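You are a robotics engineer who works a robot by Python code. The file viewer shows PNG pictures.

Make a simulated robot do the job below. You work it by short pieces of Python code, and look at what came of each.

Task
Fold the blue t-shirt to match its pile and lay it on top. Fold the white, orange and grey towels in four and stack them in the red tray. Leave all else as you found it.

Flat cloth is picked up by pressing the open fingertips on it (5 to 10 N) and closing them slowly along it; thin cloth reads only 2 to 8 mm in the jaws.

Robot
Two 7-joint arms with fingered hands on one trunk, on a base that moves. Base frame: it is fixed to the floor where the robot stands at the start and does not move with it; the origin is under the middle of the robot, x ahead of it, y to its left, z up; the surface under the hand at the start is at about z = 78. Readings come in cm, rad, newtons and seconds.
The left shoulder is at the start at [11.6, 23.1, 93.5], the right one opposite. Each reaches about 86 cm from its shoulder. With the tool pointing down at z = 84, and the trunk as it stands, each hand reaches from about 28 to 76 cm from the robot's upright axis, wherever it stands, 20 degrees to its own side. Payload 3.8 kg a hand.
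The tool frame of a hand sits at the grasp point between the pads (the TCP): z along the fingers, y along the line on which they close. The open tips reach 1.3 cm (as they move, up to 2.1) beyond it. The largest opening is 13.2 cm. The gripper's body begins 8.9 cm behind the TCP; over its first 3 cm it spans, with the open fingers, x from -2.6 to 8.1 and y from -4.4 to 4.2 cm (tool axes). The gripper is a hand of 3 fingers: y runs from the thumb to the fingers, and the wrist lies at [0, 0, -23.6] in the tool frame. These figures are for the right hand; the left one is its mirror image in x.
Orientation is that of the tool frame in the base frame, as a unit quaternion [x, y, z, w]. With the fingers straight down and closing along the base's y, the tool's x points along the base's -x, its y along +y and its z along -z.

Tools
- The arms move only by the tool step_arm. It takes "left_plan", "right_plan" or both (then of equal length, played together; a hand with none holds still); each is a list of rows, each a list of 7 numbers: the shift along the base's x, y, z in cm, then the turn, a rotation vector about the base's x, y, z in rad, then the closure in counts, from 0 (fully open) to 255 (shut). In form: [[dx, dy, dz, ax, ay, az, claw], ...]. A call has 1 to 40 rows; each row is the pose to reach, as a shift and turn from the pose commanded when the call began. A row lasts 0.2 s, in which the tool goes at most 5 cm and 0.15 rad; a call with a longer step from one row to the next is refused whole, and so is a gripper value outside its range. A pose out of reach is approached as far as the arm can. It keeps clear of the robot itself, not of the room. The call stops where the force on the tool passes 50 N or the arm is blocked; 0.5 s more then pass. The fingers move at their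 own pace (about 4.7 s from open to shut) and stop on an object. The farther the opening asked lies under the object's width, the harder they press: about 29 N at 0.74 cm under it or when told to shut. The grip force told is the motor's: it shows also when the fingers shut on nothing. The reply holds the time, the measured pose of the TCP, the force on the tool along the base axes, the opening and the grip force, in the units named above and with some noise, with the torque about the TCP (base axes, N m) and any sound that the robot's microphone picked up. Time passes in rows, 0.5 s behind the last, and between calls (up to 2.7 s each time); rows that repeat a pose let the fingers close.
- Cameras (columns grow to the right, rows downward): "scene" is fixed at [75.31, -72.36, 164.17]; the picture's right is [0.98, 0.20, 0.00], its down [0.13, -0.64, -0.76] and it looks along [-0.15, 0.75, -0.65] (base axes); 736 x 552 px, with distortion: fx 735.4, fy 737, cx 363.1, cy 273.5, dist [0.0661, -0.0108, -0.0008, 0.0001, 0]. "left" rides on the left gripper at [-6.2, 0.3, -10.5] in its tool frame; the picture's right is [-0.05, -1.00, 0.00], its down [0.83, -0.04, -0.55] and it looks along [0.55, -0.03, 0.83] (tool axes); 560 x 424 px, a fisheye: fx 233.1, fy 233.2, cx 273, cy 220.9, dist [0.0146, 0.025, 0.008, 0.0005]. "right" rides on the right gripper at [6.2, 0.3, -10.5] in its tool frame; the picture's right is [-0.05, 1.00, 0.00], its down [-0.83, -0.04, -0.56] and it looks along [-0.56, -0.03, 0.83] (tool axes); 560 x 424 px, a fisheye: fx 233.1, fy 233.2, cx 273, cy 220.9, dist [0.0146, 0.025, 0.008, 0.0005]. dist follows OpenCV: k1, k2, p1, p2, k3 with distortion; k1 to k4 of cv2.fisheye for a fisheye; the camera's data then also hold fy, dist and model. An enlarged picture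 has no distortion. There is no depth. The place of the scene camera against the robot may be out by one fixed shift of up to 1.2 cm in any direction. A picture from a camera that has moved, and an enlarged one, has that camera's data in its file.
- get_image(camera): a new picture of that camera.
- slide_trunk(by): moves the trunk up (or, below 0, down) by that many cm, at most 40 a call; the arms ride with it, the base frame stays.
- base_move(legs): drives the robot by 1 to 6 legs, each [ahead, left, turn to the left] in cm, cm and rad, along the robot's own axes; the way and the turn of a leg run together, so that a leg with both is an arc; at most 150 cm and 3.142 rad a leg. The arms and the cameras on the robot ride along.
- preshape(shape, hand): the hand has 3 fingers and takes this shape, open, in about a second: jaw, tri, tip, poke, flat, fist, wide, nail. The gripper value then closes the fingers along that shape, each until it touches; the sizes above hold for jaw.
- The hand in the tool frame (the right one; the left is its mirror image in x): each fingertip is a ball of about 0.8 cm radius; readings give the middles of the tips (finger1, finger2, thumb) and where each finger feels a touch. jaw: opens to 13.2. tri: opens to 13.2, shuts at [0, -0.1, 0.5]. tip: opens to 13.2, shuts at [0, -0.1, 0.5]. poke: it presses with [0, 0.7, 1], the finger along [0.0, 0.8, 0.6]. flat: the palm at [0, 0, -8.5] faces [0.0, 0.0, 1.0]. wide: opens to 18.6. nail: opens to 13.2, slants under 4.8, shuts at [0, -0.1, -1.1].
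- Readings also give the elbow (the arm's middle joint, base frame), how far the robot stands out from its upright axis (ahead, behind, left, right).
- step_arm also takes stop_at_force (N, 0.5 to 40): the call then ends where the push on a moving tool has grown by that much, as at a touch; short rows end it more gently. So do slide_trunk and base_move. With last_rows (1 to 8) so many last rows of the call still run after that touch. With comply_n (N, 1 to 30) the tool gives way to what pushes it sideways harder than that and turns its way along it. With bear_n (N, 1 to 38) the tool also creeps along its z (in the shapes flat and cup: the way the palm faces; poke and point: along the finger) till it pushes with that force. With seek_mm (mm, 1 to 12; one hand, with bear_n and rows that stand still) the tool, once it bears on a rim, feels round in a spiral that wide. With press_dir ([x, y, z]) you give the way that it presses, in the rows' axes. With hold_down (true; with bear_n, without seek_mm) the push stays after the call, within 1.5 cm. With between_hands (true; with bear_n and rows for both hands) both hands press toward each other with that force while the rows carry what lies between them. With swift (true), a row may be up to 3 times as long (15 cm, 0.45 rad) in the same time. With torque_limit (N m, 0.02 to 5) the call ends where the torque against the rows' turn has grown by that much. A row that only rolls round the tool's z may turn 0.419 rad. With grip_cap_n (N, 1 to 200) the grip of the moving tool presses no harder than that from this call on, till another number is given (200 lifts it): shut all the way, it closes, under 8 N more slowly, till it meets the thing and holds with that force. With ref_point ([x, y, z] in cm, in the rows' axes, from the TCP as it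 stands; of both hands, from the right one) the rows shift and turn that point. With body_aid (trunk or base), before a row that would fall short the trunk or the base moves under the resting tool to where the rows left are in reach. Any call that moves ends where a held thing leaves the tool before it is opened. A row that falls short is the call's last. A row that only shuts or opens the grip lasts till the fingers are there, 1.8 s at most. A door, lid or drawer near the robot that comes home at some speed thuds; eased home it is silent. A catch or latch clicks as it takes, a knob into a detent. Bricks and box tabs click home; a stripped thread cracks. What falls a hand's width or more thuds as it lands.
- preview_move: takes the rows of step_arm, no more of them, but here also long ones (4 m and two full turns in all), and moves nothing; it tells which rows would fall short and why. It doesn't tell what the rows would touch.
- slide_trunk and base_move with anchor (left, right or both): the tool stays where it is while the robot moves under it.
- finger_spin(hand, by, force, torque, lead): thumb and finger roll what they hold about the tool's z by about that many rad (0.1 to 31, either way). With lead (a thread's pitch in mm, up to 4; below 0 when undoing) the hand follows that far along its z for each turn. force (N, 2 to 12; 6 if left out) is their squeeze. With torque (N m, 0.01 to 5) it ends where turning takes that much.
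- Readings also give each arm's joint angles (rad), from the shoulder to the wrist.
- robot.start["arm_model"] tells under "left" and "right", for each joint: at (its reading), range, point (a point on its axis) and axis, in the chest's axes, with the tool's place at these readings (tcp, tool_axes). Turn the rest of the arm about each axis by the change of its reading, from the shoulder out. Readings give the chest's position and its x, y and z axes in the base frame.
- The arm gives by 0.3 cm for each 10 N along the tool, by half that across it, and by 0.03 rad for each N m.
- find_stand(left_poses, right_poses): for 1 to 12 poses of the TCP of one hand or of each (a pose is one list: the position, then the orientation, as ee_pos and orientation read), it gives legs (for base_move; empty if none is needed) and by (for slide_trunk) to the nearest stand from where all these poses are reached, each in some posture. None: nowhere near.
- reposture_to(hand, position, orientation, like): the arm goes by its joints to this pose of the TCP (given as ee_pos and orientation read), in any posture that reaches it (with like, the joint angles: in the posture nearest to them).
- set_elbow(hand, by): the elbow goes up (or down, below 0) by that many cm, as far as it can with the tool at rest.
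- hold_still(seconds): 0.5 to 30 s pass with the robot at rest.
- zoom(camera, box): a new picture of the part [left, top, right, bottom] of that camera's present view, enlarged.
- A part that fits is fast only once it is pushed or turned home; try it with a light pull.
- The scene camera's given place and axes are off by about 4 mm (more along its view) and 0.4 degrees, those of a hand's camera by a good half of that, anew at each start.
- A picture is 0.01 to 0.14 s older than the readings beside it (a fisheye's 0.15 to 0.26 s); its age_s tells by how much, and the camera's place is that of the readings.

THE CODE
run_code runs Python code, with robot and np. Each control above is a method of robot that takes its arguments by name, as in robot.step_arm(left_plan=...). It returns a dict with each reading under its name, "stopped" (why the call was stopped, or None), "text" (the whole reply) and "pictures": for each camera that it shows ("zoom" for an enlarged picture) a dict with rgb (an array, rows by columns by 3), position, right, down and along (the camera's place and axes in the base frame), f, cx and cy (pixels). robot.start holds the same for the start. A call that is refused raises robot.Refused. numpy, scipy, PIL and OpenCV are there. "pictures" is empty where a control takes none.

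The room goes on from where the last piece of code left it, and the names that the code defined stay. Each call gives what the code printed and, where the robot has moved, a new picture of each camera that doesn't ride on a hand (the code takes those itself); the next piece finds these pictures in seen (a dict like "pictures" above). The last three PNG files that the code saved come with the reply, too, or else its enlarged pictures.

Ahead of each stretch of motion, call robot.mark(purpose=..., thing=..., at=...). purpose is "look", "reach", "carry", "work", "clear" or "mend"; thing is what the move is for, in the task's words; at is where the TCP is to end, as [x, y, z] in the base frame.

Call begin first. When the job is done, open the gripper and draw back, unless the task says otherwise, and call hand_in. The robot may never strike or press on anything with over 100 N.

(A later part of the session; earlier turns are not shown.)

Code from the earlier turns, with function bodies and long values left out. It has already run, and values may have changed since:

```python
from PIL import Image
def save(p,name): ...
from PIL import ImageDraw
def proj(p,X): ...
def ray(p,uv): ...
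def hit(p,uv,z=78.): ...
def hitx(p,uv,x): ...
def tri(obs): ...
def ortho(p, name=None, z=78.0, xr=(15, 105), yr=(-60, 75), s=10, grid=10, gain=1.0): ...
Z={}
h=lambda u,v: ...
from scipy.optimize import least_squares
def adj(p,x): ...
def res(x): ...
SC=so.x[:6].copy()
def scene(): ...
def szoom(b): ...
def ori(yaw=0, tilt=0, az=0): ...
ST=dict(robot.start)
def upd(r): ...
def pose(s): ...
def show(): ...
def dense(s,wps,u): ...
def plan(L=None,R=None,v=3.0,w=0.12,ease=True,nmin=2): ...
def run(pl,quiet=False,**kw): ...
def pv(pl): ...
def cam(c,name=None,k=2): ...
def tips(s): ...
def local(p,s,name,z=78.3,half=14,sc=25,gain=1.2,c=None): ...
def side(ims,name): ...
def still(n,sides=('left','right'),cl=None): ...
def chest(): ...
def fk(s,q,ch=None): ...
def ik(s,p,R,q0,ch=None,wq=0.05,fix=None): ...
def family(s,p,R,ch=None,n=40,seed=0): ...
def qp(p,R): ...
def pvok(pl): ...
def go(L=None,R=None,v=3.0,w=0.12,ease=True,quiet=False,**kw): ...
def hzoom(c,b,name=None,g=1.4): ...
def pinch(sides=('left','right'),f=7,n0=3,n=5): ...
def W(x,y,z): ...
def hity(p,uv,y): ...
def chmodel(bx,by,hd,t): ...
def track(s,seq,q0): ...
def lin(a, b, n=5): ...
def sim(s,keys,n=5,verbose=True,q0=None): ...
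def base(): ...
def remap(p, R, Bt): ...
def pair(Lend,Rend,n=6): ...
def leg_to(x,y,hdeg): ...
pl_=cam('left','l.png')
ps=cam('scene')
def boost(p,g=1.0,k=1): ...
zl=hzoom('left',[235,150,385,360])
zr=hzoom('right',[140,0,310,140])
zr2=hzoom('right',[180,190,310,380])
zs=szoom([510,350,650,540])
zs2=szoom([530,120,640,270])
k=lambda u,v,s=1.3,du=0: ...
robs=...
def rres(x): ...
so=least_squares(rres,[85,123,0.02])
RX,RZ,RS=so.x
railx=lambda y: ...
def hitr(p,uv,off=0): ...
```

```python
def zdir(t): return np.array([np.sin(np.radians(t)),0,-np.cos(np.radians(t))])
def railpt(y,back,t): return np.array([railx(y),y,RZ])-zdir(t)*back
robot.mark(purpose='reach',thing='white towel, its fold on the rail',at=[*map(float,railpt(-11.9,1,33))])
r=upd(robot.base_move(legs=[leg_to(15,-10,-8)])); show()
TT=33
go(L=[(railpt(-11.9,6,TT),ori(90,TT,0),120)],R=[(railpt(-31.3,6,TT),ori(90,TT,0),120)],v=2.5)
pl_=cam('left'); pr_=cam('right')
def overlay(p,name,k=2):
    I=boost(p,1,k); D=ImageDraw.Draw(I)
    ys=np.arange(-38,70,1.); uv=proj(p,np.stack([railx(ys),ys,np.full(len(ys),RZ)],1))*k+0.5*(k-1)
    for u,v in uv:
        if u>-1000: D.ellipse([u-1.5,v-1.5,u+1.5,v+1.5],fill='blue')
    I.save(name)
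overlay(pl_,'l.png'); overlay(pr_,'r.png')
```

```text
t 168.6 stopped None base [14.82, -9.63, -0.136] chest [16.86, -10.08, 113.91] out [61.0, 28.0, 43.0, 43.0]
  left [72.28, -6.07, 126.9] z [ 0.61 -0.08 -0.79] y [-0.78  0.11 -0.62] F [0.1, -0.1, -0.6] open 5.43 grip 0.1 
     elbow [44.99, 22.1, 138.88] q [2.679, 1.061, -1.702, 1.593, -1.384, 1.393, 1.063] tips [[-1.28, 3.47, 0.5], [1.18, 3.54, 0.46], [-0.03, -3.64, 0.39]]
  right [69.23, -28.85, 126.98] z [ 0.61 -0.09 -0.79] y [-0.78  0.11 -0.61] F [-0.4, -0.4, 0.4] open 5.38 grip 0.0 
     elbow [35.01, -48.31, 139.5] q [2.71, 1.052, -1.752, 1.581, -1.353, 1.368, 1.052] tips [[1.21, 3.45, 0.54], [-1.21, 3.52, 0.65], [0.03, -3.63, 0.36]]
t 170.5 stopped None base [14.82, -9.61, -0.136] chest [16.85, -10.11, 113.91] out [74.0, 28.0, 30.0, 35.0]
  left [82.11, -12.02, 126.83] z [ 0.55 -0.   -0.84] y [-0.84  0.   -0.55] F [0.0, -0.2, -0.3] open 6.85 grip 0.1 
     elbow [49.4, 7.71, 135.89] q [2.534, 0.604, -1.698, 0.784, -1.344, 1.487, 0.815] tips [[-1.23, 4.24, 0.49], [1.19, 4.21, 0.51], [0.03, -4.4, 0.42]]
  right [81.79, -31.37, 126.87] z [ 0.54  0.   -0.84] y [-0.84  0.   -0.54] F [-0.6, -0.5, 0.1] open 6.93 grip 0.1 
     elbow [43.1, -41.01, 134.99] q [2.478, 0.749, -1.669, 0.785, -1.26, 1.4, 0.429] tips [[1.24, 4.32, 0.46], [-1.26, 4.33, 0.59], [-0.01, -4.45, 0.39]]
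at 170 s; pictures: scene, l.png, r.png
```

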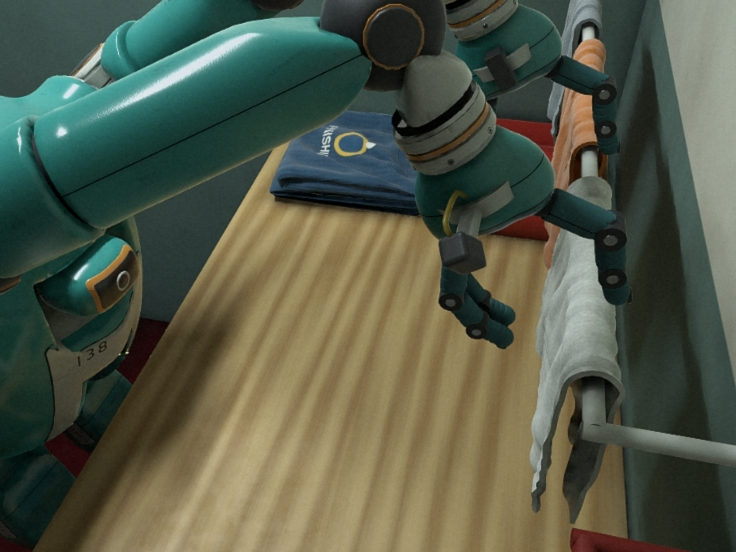

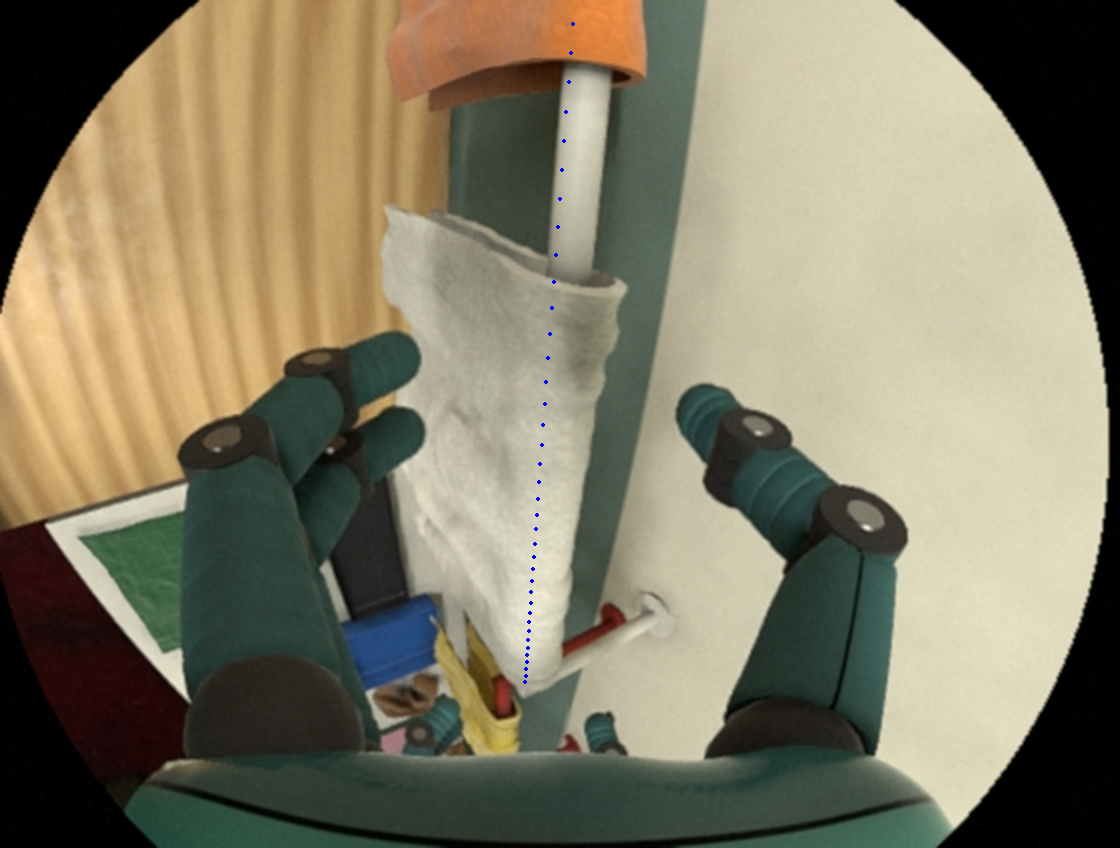

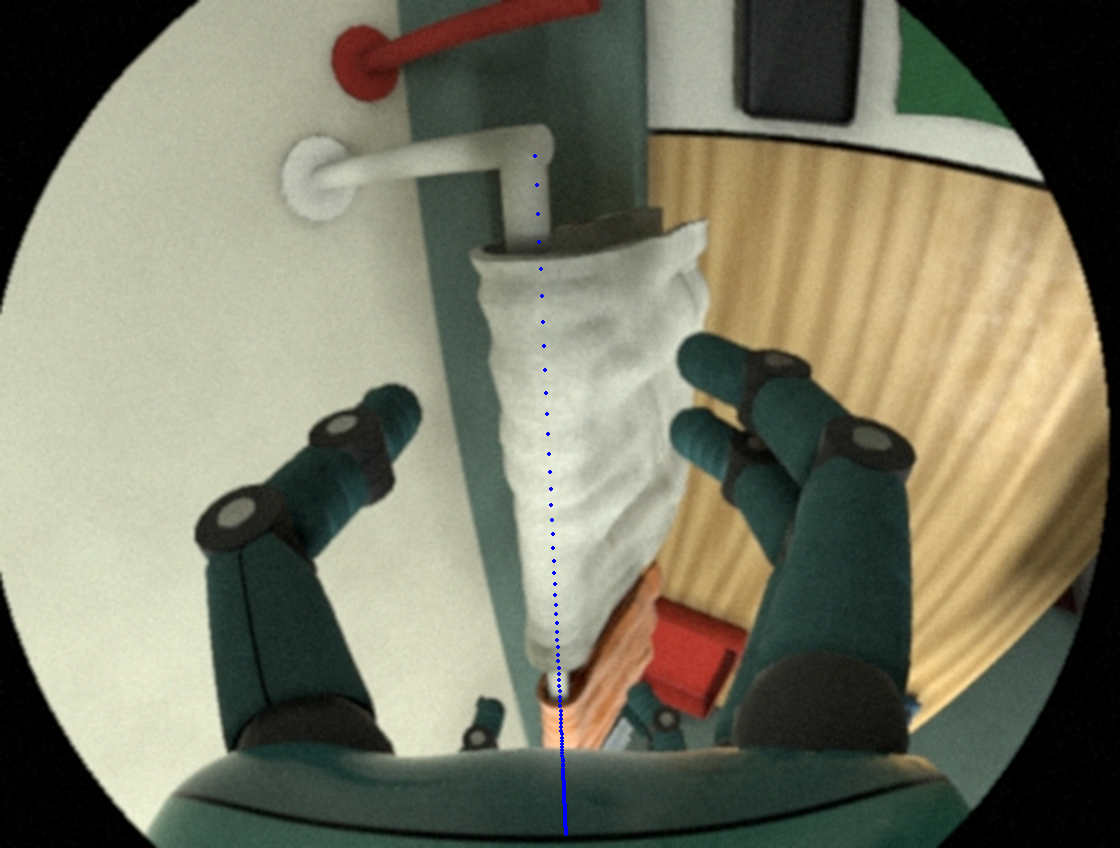

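```python
robs0=list(robs)
robs=robs0[:4]+[(pl_,h(586,100)),(pl_,h(573,245)),(pr_,h(526,205)),(pr_,h(559,685))]
so=least_squares(rres,[85,123,0.02]); print('rail',so.x.round(3).tolist(),so.fun); RX,RZ,RS=so.x
print('white edges',hit(pl_,h(590,295),RZ+1.6),hitr(pl_,h(625,288),-0.5),hit(pr_,h(520,258),RZ+1.6))
print('front L',tri([(pl_,h(388,206)),(zl,k(193,83))]),'back L',tri([(pl_,h(432,213)),(zl,k(234,92))]))
print('front R',tri([(pr_,h(706,219)),(zr,k(645,375))]),'back R',tri([(pr_,h(660,209)),(zs,k(1072,500,1,728))]))
print('orange front',tri([(pl_,h(402,99)),(zr2,k(1230,118,1.3,728))]),'back',tri([(pl_,h(430,110)),(zr2,k(1215,90,1.3,728))]))
```

```text
rail [86.151, 121.582, 0.003] [-0.53  0.3   0.33  0.03 -0.35 -0.27  0.24  0.24]
white edges [ 86.15 -10.19 123.18] [ 85.62  -9.29 125.44] [ 84.98 -34.69 123.18]
front L (array([ 84.56,  -8.59, 103.31]), [np.float64(0.0036343068979766404), np.float64(0.0036343068979797014)]) back L (array([ 87.47,  -9.34, 103.85]), [np.float64(0.06254870164890956), np.float64(0.06254870164892015)])
front R (array([ 84.13, -34.06, 102.97]), [np.float64(0.04937864722197022), np.float64(0.04937864722199992)]) back R (array([ 86.75, -34.67, 104.45]), [np.float64(0.2441870344846971), np.float64(0.24418703448468368)])
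orange front (array([ 85.12,  -1.39, 104.16]), [np.float64(0.330127829370302), np.float64(0.3301278293702954)]) back (array([ 87.41,  -1.92, 102.84]), [np.float64(0.39022230446836936), np.float64(0.3902223044683687)])
at 170 s; pictures: none, as the robot has not moved
```

```python
lat=np.array([np.cos(np.radians(TT)),0,np.sin(np.radians(TT))])
pL=pose('left')[0]+zdir(TT)*4.95+lat*0.65; pL[1]=-12.6
pR=pose('right')[0]+zdir(TT)*4.95+lat*0.45; pR[1]=-31.5
go(L=[(pL,ori(90,TT,0),150)],R=[(pR,ori(90,TT,0),150)],v=1.4,stop_at_force=6)
robot.mark(purpose='work',thing='white towel, pinch its fold',at=[*map(float,pL)])
r=run(still(2,cl=[255,255]),grip_cap_n=9)
pl_=cam('left','l.png'); pr_=cam('right','r.png')
```

```text
t 172.9 stopped None base [14.83, -9.61, -0.136] chest [16.85, -10.11, 113.91] out [77.0, 28.0, 30.0, 33.0]
  left [85.43, -12.5, 123.12] z [ 0.55 -0.   -0.84] y [-0.84  0.   -0.55] F [0.0, 0.0, -0.3] open 5.46 grip 0.1 
     elbow [50.89, 5.89, 133.2] q [2.452, 0.536, -1.705, 0.667, -1.365, 1.424, 0.763] tips [[-1.18, 3.58, 0.46], [1.26, 3.45, 0.51], [-0.06, -3.55, 0.41]]
  right [84.86, -31.49, 123.01] z [ 0.54  0.   -0.84] y [-0.84  0.   -0.54] F [-0.5, -0.4, 0.1] open 5.46 grip 0.2 
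     elbow [45.09, -39.69, 132.61] q [2.396, 0.682, -1.669, 0.688, -1.272, 1.337, 0.382] tips [[1.18, 3.65, 0.49], [-1.19, 3.58, 0.5], [0.03, -3.64, 0.43]]
t 175.6 stopped None base [14.82, -9.61, -0.136] chest [16.56, -10.1, 113.94] out [75.0, 28.0, 30.0, 33.0]
  left [84.98, -12.52, 123.4] z [ 0.55  0.   -0.84] y [-0.84 -0.   -0.55] F [-4.9, 0.1, 2.8] open 1.2 grip 9.1 
     elbow [50.82, 5.8, 133.3] q [2.454, 0.532, -1.705, 0.663, -1.363, 1.431, 0.766] tips [[-1.16, 1.73, 0.5], [1.16, 1.57, 0.46], [-0.02, -1.19, 0.34]]
  right [84.46, -31.43, 123.47] z [ 0.55 -0.   -0.84] y [-0.84  0.   -0.55] F [-6.9, -0.4, 5.9] open 0.81 grip 9.0 
     elbow [45.01, -39.7, 132.68] q [2.4, 0.684, -1.667, 0.688, -1.271, 1.342, 0.384] tips [[1.24, 1.38, 0.47], [-1.17, 1.3, 0.59], [-0.02, -0.58, 0.24]]
at 176 s; pictures: scene, l.png, r.png
```

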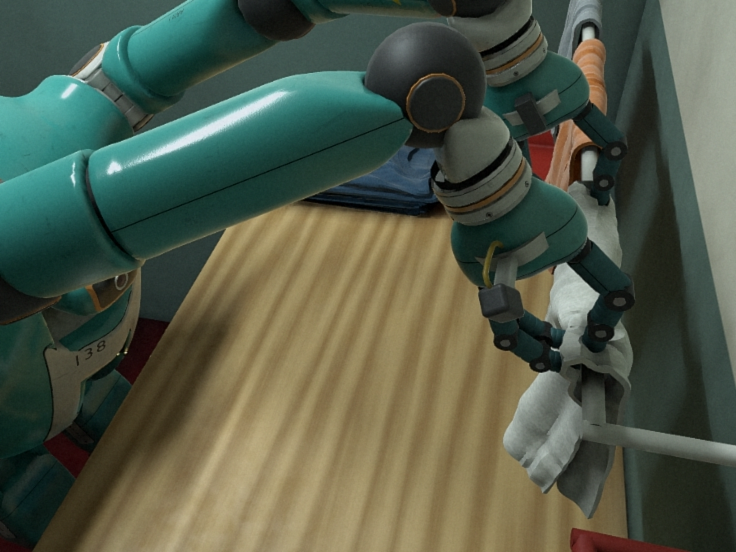

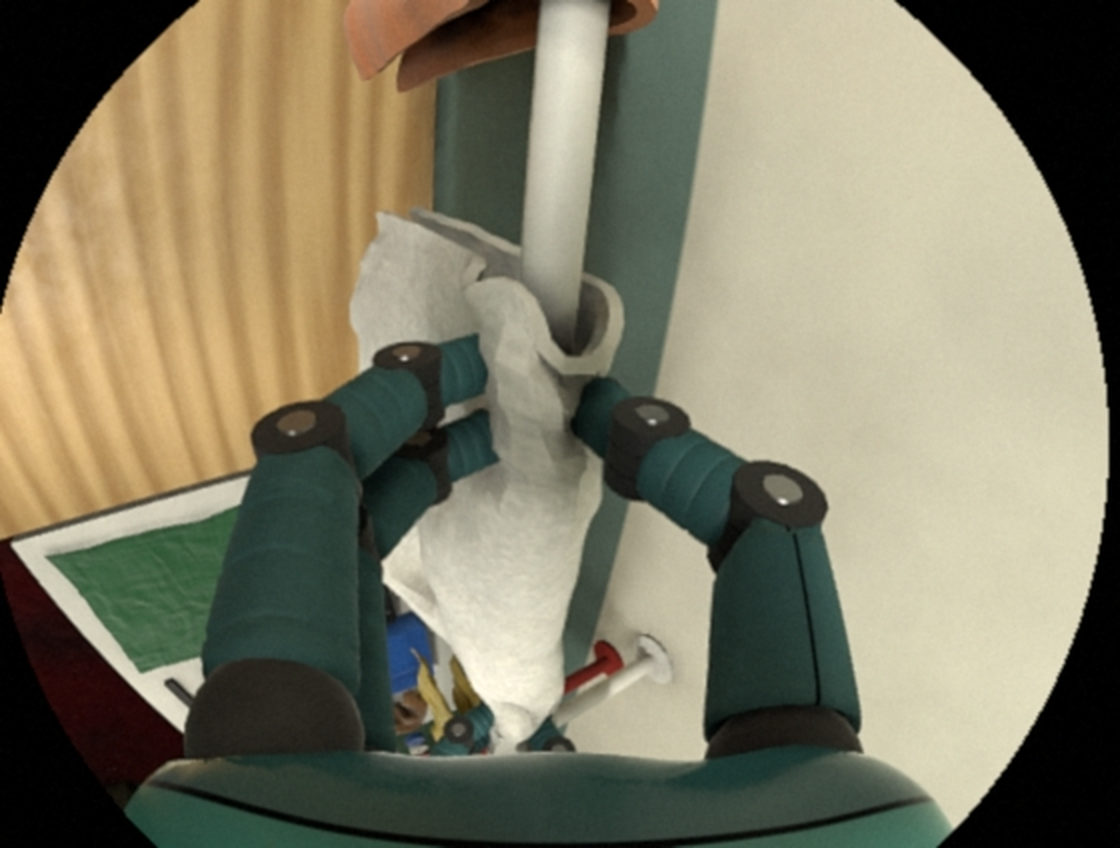

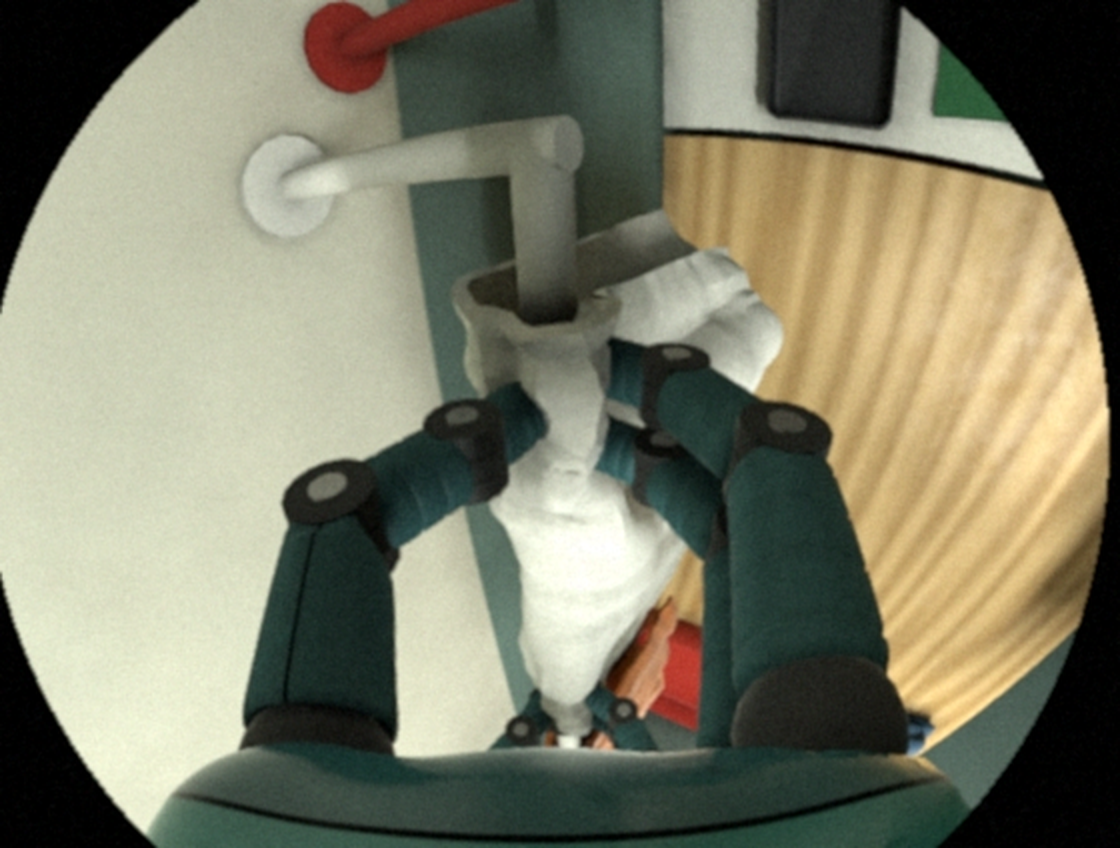

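```python
robot.mark(purpose='carry',thing='white towel, off the rail to the table',at=[60,-12.5,130])
pL,_=pose('left'); pR,_=pose('right')
go(L=[(pL-zdir(TT)*2.5,ori(90,TT,0)),((80.5,-12.5,132),ori(90,38,0)),((73,-12.5,136),ori(90,38,0))],
   R=[(pR-zdir(TT)*2.5,ori(90,TT,0)),((80.2,-31.5,132),ori(90,38,0)),((73,-31.5,136),ori(90,38,0))],v=[1,2.2,2.2],grip_cap_n=200)
pl_=cam('left','l.png'); pr_=cam('right','r.png')
```

```text
t 178.9 stopped None base [14.83, -9.61, -0.136] chest [16.87, -10.1, 113.87] out [63.0, 28.0, 32.0, 40.0]
  left [73.47, -12.45, 135.75] z [ 0.61  0.   -0.79] y [-0.79  0.   -0.61] F [0.0, 0.0, -0.6] open 1.03 grip 28.8 
     elbow [44.39, 10.23, 141.39] q [2.756, 0.691, -1.695, 0.995, -1.312, 1.593, 0.955] tips [[-1.21, 1.26, 0.41], [1.18, 1.19, 0.41], [-0.02, -0.75, 0.24]]
  right [73.5, -31.54, 135.51] z [ 0.61 -0.   -0.79] y [-0.79 -0.   -0.61] F [-0.4, -0.5, 0.0] open 0.6 grip 29.4 
     elbow [36.71, -45.31, 139.78] q [2.693, 0.946, -1.681, 1.093, -1.251, 1.466, 0.572] tips [[1.12, 1.09, 0.5], [-1.16, 1.14, 0.47], [-0.04, -0.52, 0.14]]
at 179 s; pictures: scene, l.png, r.png
```

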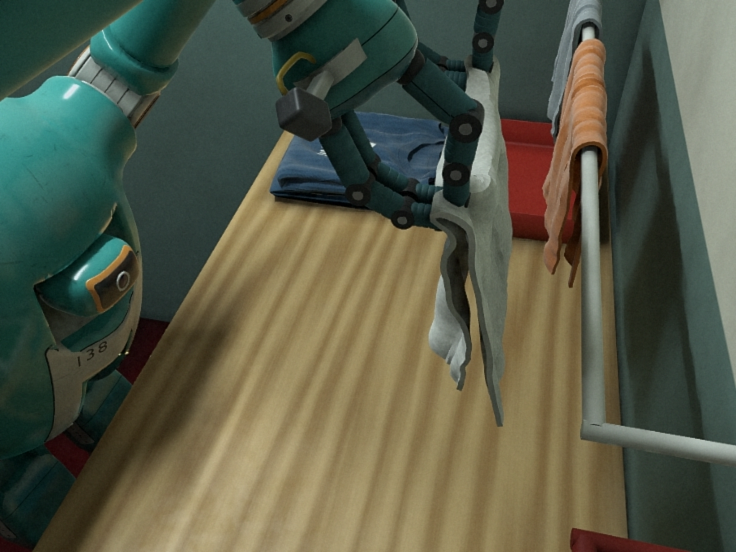

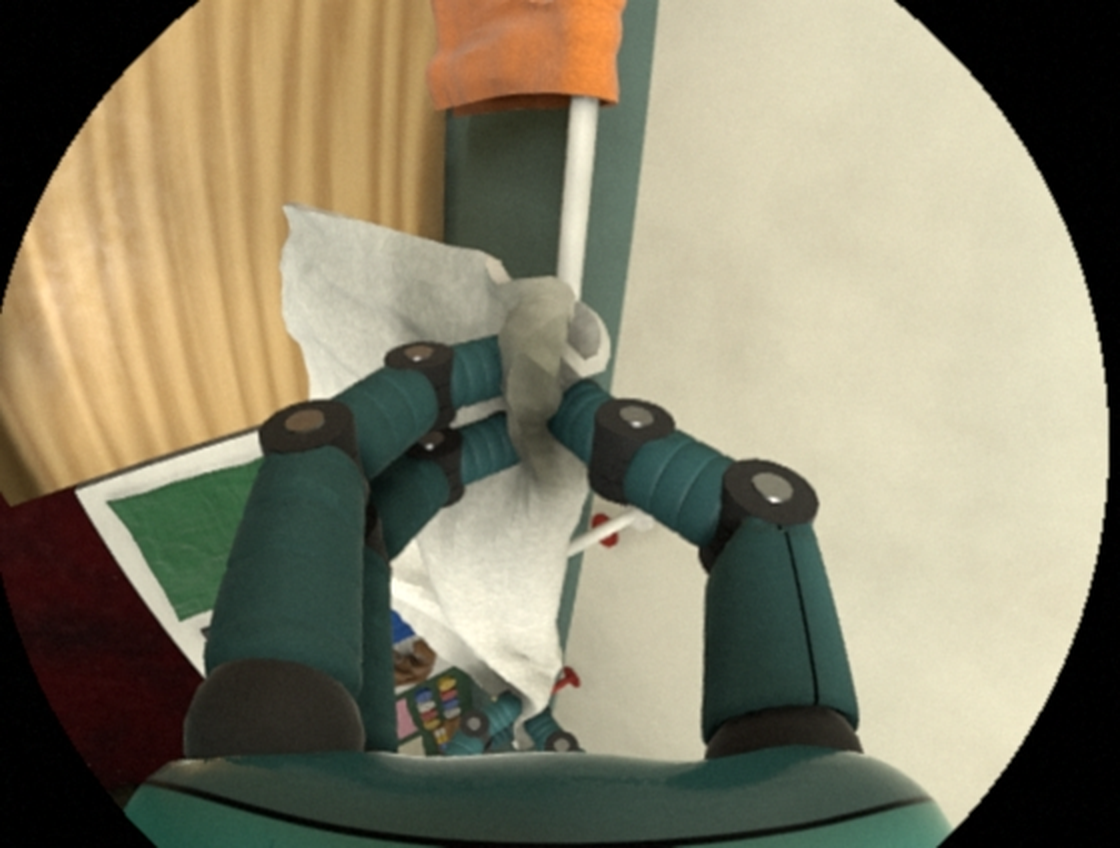

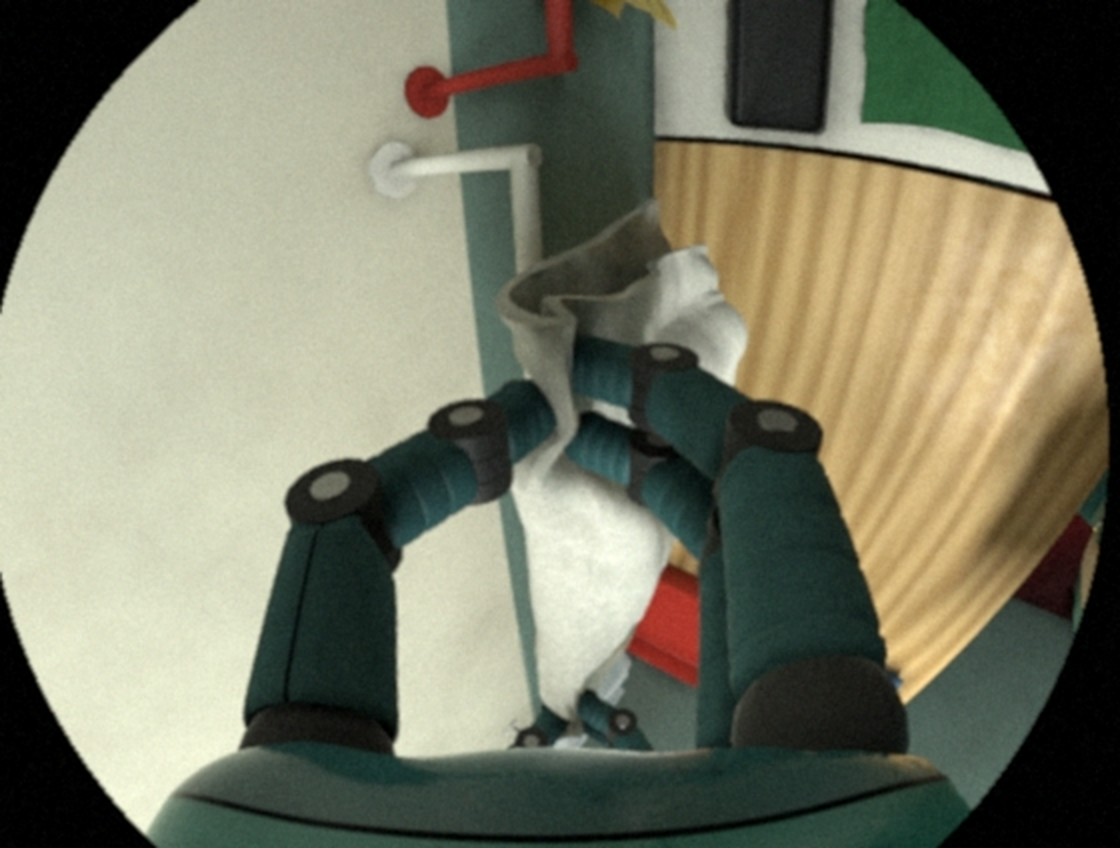

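```python
ps=cam('scene')
print('front R',tri([(ps,(461,390)),(pr_,h(706,247))]),'back R',tri([(ps,(500,427)),(pr_,h(652,200))]))
print('front L',hity(pl_,h(285,206),-9.2))
Ls,Rs=pair((np.array([47.5,-23,100.]),ori(180,0)),(np.array([66.6,-23,100.]),ori(180,0)),n=6)
# keep away from the rail first
pl=plan(L=Ls,R=Rs,v=2.8,w=0.1); pv(pl)
for a_,b_ in zip(Ls,Rs): print(a_[0],b_[0])
```

```text
front R (array([ 75.55, -33.44, 118.08]), [np.float64(0.061046393646767234), np.float64(0.06104639364677899)]) back R (array([ 79.02, -35.88, 117.54]), [np.float64(0.27418328681990234), np.float64(0.27418328681991644)])
front L [73.59 -9.2  93.24]
19 rows: every row is in reach
left fingertips at the last pose, as now bent (base frame): [[46.3, -24.4, 99.5], [48.7, -24.3, 99.5], [47.5, -22.4, 99.7]]
right fingertips at the last pose, as now bent (base frame): [[67.7, -24.1, 99.5], [65.3, -24.1, 99.5], [66.6, -22.5, 99.9]]
[ 68.26 -12.95 129.79] [ 73.23 -31.38 129.59]
[ 63.22 -14.07 123.83] [ 72.79 -30.59 123.67]
[ 58.51 -15.75 117.88] [ 72.02 -29.24 117.75]
[ 54.26 -17.9  111.92] [ 70.8  -27.43 111.84]
[ 50.56 -20.36 105.96] [ 69.01 -25.3  105.92]
[ 47.5 -23.  100. ] [ 66.6 -23.  100. ]
at 182 s; pictures: scene
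```

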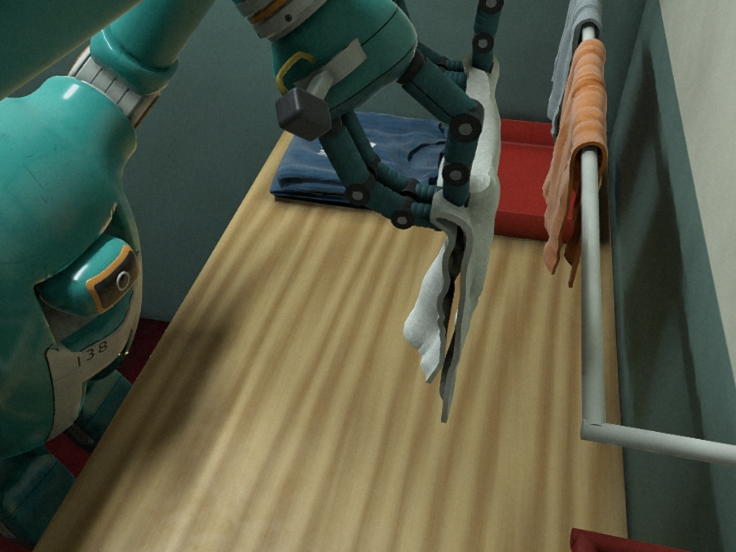

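```python
robot.mark(purpose='carry',thing='white towel, lay it doubled on the table',at=[47.5,-5,82])
Ls,Rs=pair((np.array([47.5,-23.5,100.]),ori(180,0)),(np.array([66.6,-23.5,100.]),ori(180,0)),n=6)
go(L=Ls,R=Rs,v=2.3,w=0.085)
pl_=cam('left','l.png'); pr_=cam('right','r.png')
a=szoom([130,350,430,552]); boost(a,1.2,2).save('a.png')
```

```text
t 187.2 stopped None base [14.82, -9.61, -0.136] chest [16.76, -10.08, 114.02] out [62.0, 28.0, 30.0, 39.0]
  left [47.45, -23.54, 99.99] z [ 0. -0. -1.] y [ 0. -1.  0.] F [0.6, 0.4, -0.4] open 1.0 grip 28.7 
     elbow [42.69, 0.92, 140.29] q [2.8, 0.384, -2.061, 1.785, -0.578, 0.892, 3.018] tips [[-1.26, 1.17, 0.36], [1.18, 1.19, 0.41], [0.02, -0.63, 0.11]]
  right [66.57, -23.5, 100.06] z [ 0.  0. -1.] y [ 0. -1. -0.] F [-1.0, -0.6, -0.6] open 0.56 grip 29.1 
     elbow [46.19, -45.31, 127.01] q [2.175, 0.805, -1.648, 1.459, -1.173, 1.417, -0.663] tips [[1.12, 1.09, 0.5], [-1.16, 1.14, 0.47], [-0.05, -0.42, 0.11]]
at 188 s; pictures: scene, l.png, r.png, a.png
```

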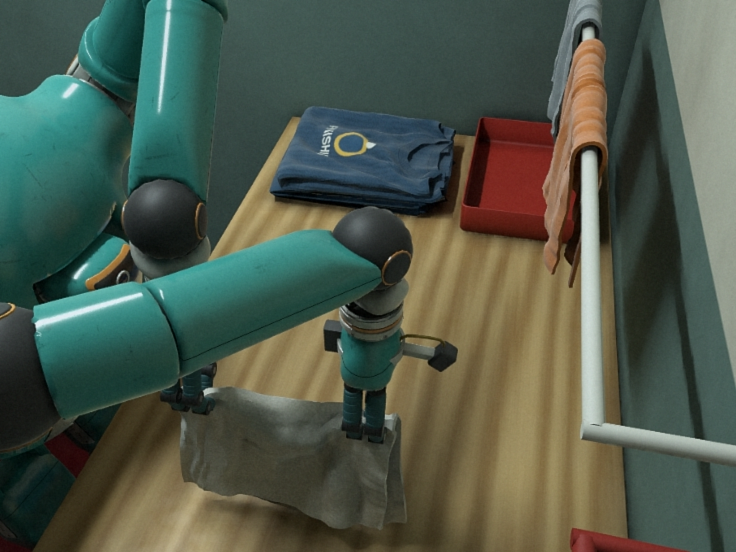

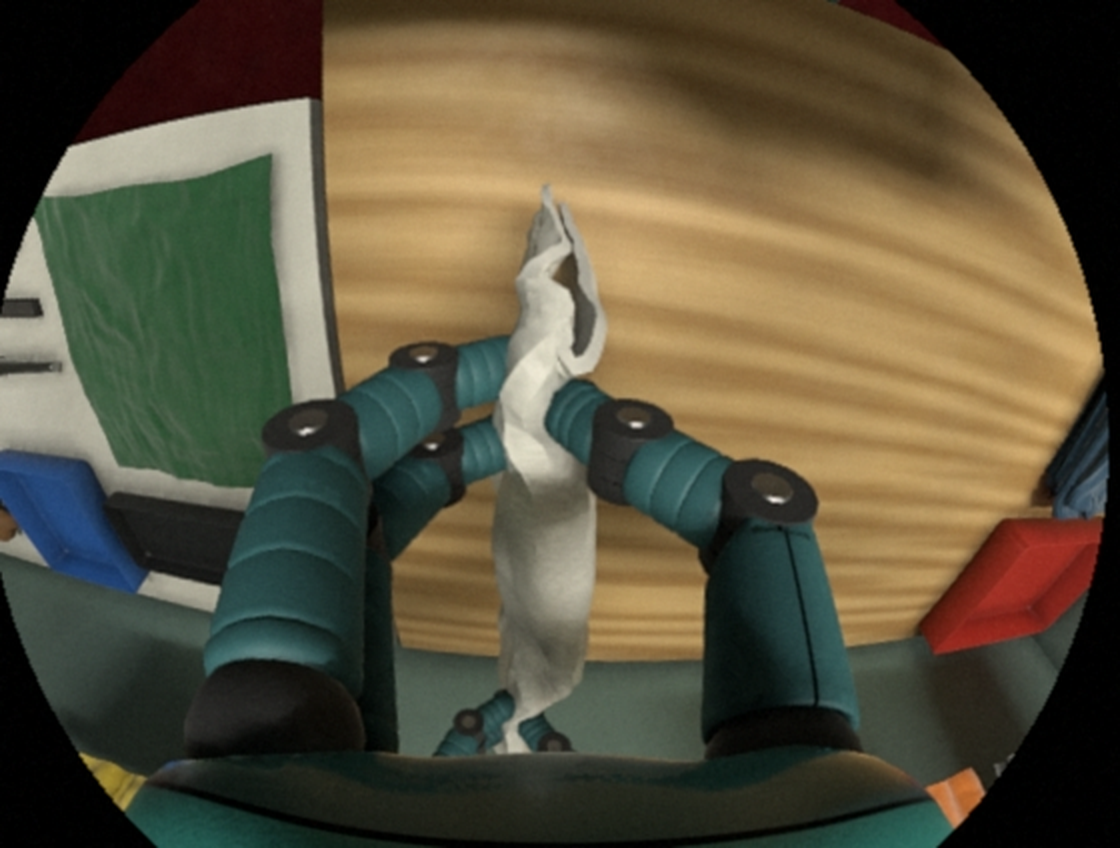

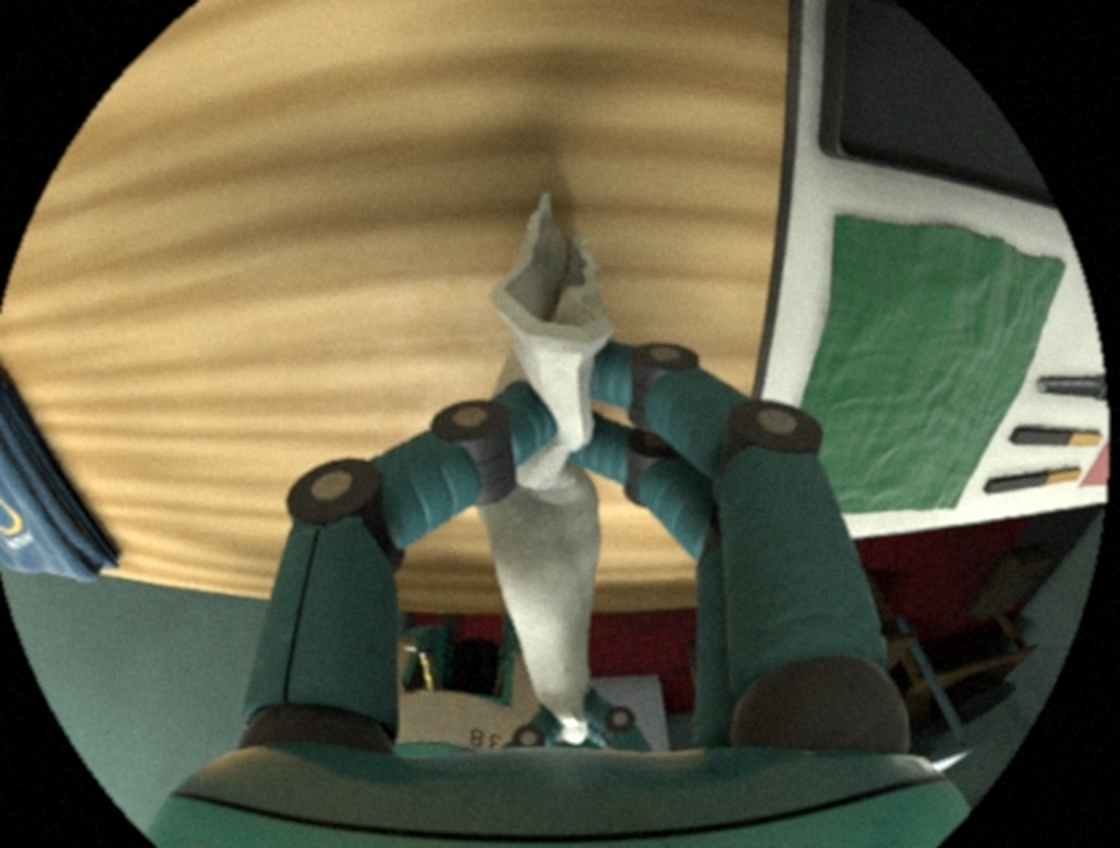

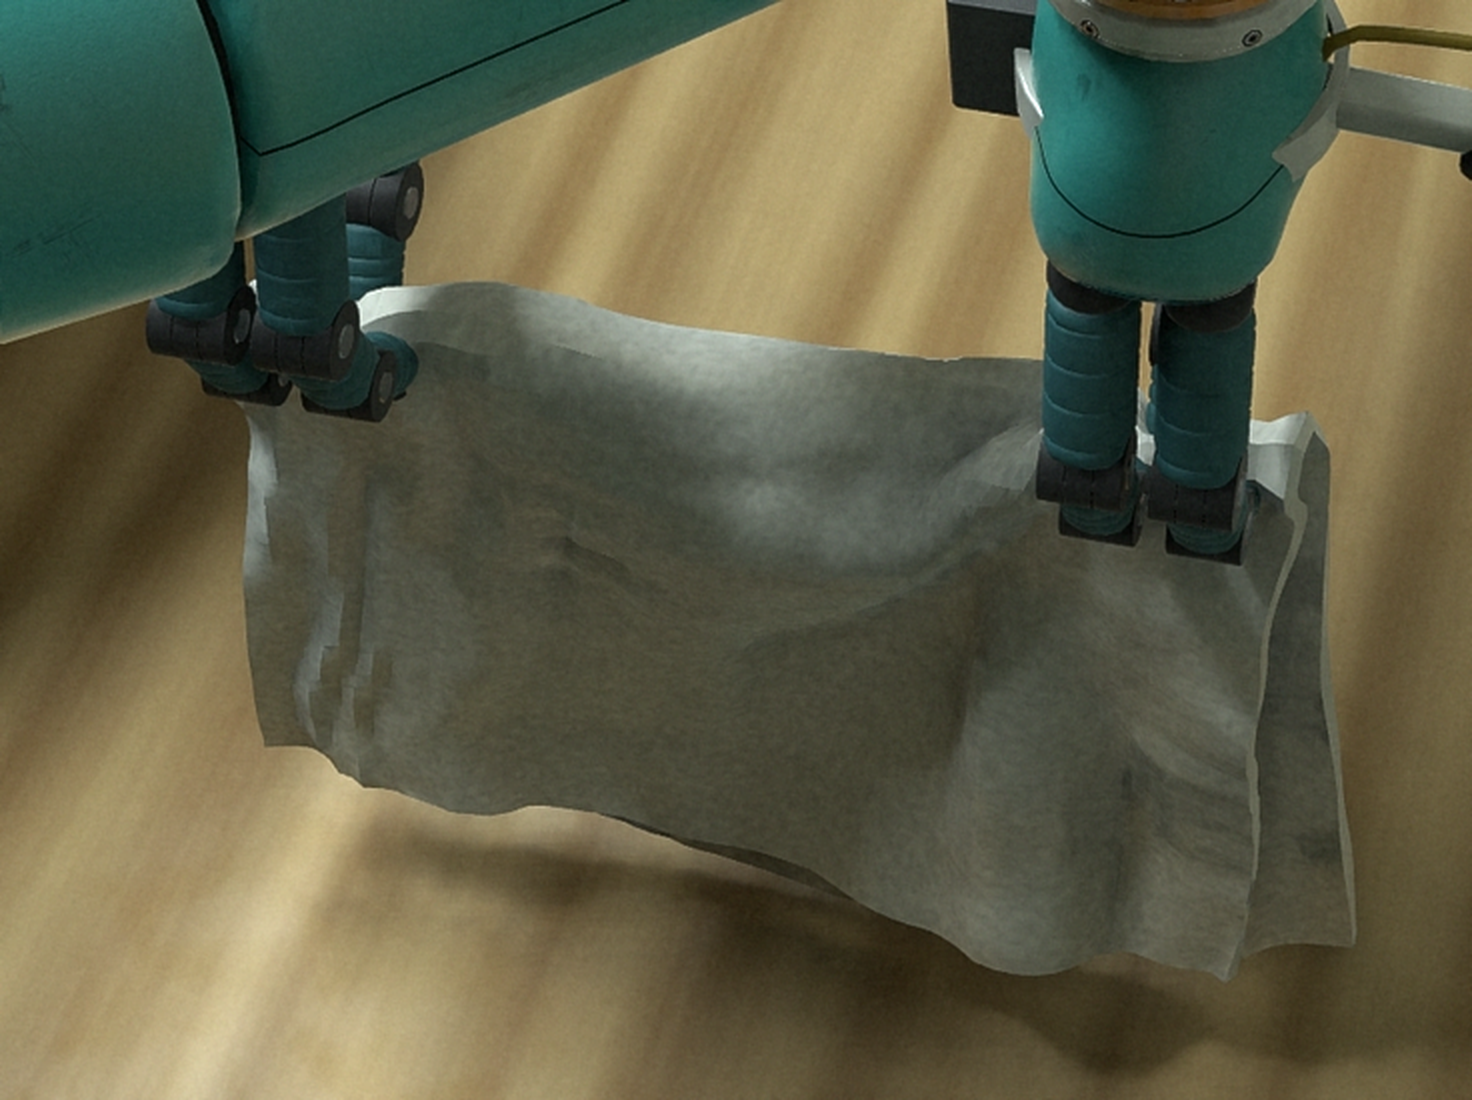

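```python
def both(path,xl,xr,yaw=180,az=-90):
    return dict(L=[((xl,y,z),ori(yaw,t,az)) for y,z,t in path],R=[((xr,y,z),ori(yaw,t,az)) for y,z,t in path])
go(**both([(-21.5,97,0),(-17.5,94.3,0),(-13,91,5)],47.4,66.7),v=1.5)
pl_=cam('left','l.png'); pr_=cam('right','r.png')
a=szoom([130,350,430,552]); boost(a,1.2,2).save('a.png')
```

```text
t 190.7 stopped None base [14.82, -9.61, -0.136] chest [16.78, -10.11, 113.99] out [61.0, 28.0, 30.0, 30.0]
  left [47.36, -12.98, 90.99] z [-0.01 -0.08 -1.  ] y [ 0.   -1.    0.08] F [0.5, 0.2, -0.9] open 1.01 grip 28.7 
     elbow [44.21, 3.81, 140.31] q [2.789, 0.464, -2.363, 2.201, -0.757, 0.377, 3.03] tips [[-1.26, 1.17, 0.36], [1.18, 1.19, 0.41], [0.02, -0.63, 0.11]]
  right [66.73, -13.02, 90.95] z [-0.   -0.09 -1.  ] y [-0.01 -1.    0.09] F [-0.6, -0.4, -0.2] open 0.56 grip 28.8 
     elbow [49.82, -34.48, 121.79] q [2.103, 0.426, -1.696, 1.246, -1.258, 1.363, -0.513] tips [[1.12, 1.09, 0.5], [-1.16, 1.14, 0.47], [-0.05, -0.42, 0.11]]
at 191 s; pictures: scene, l.png, r.png, a.png
```

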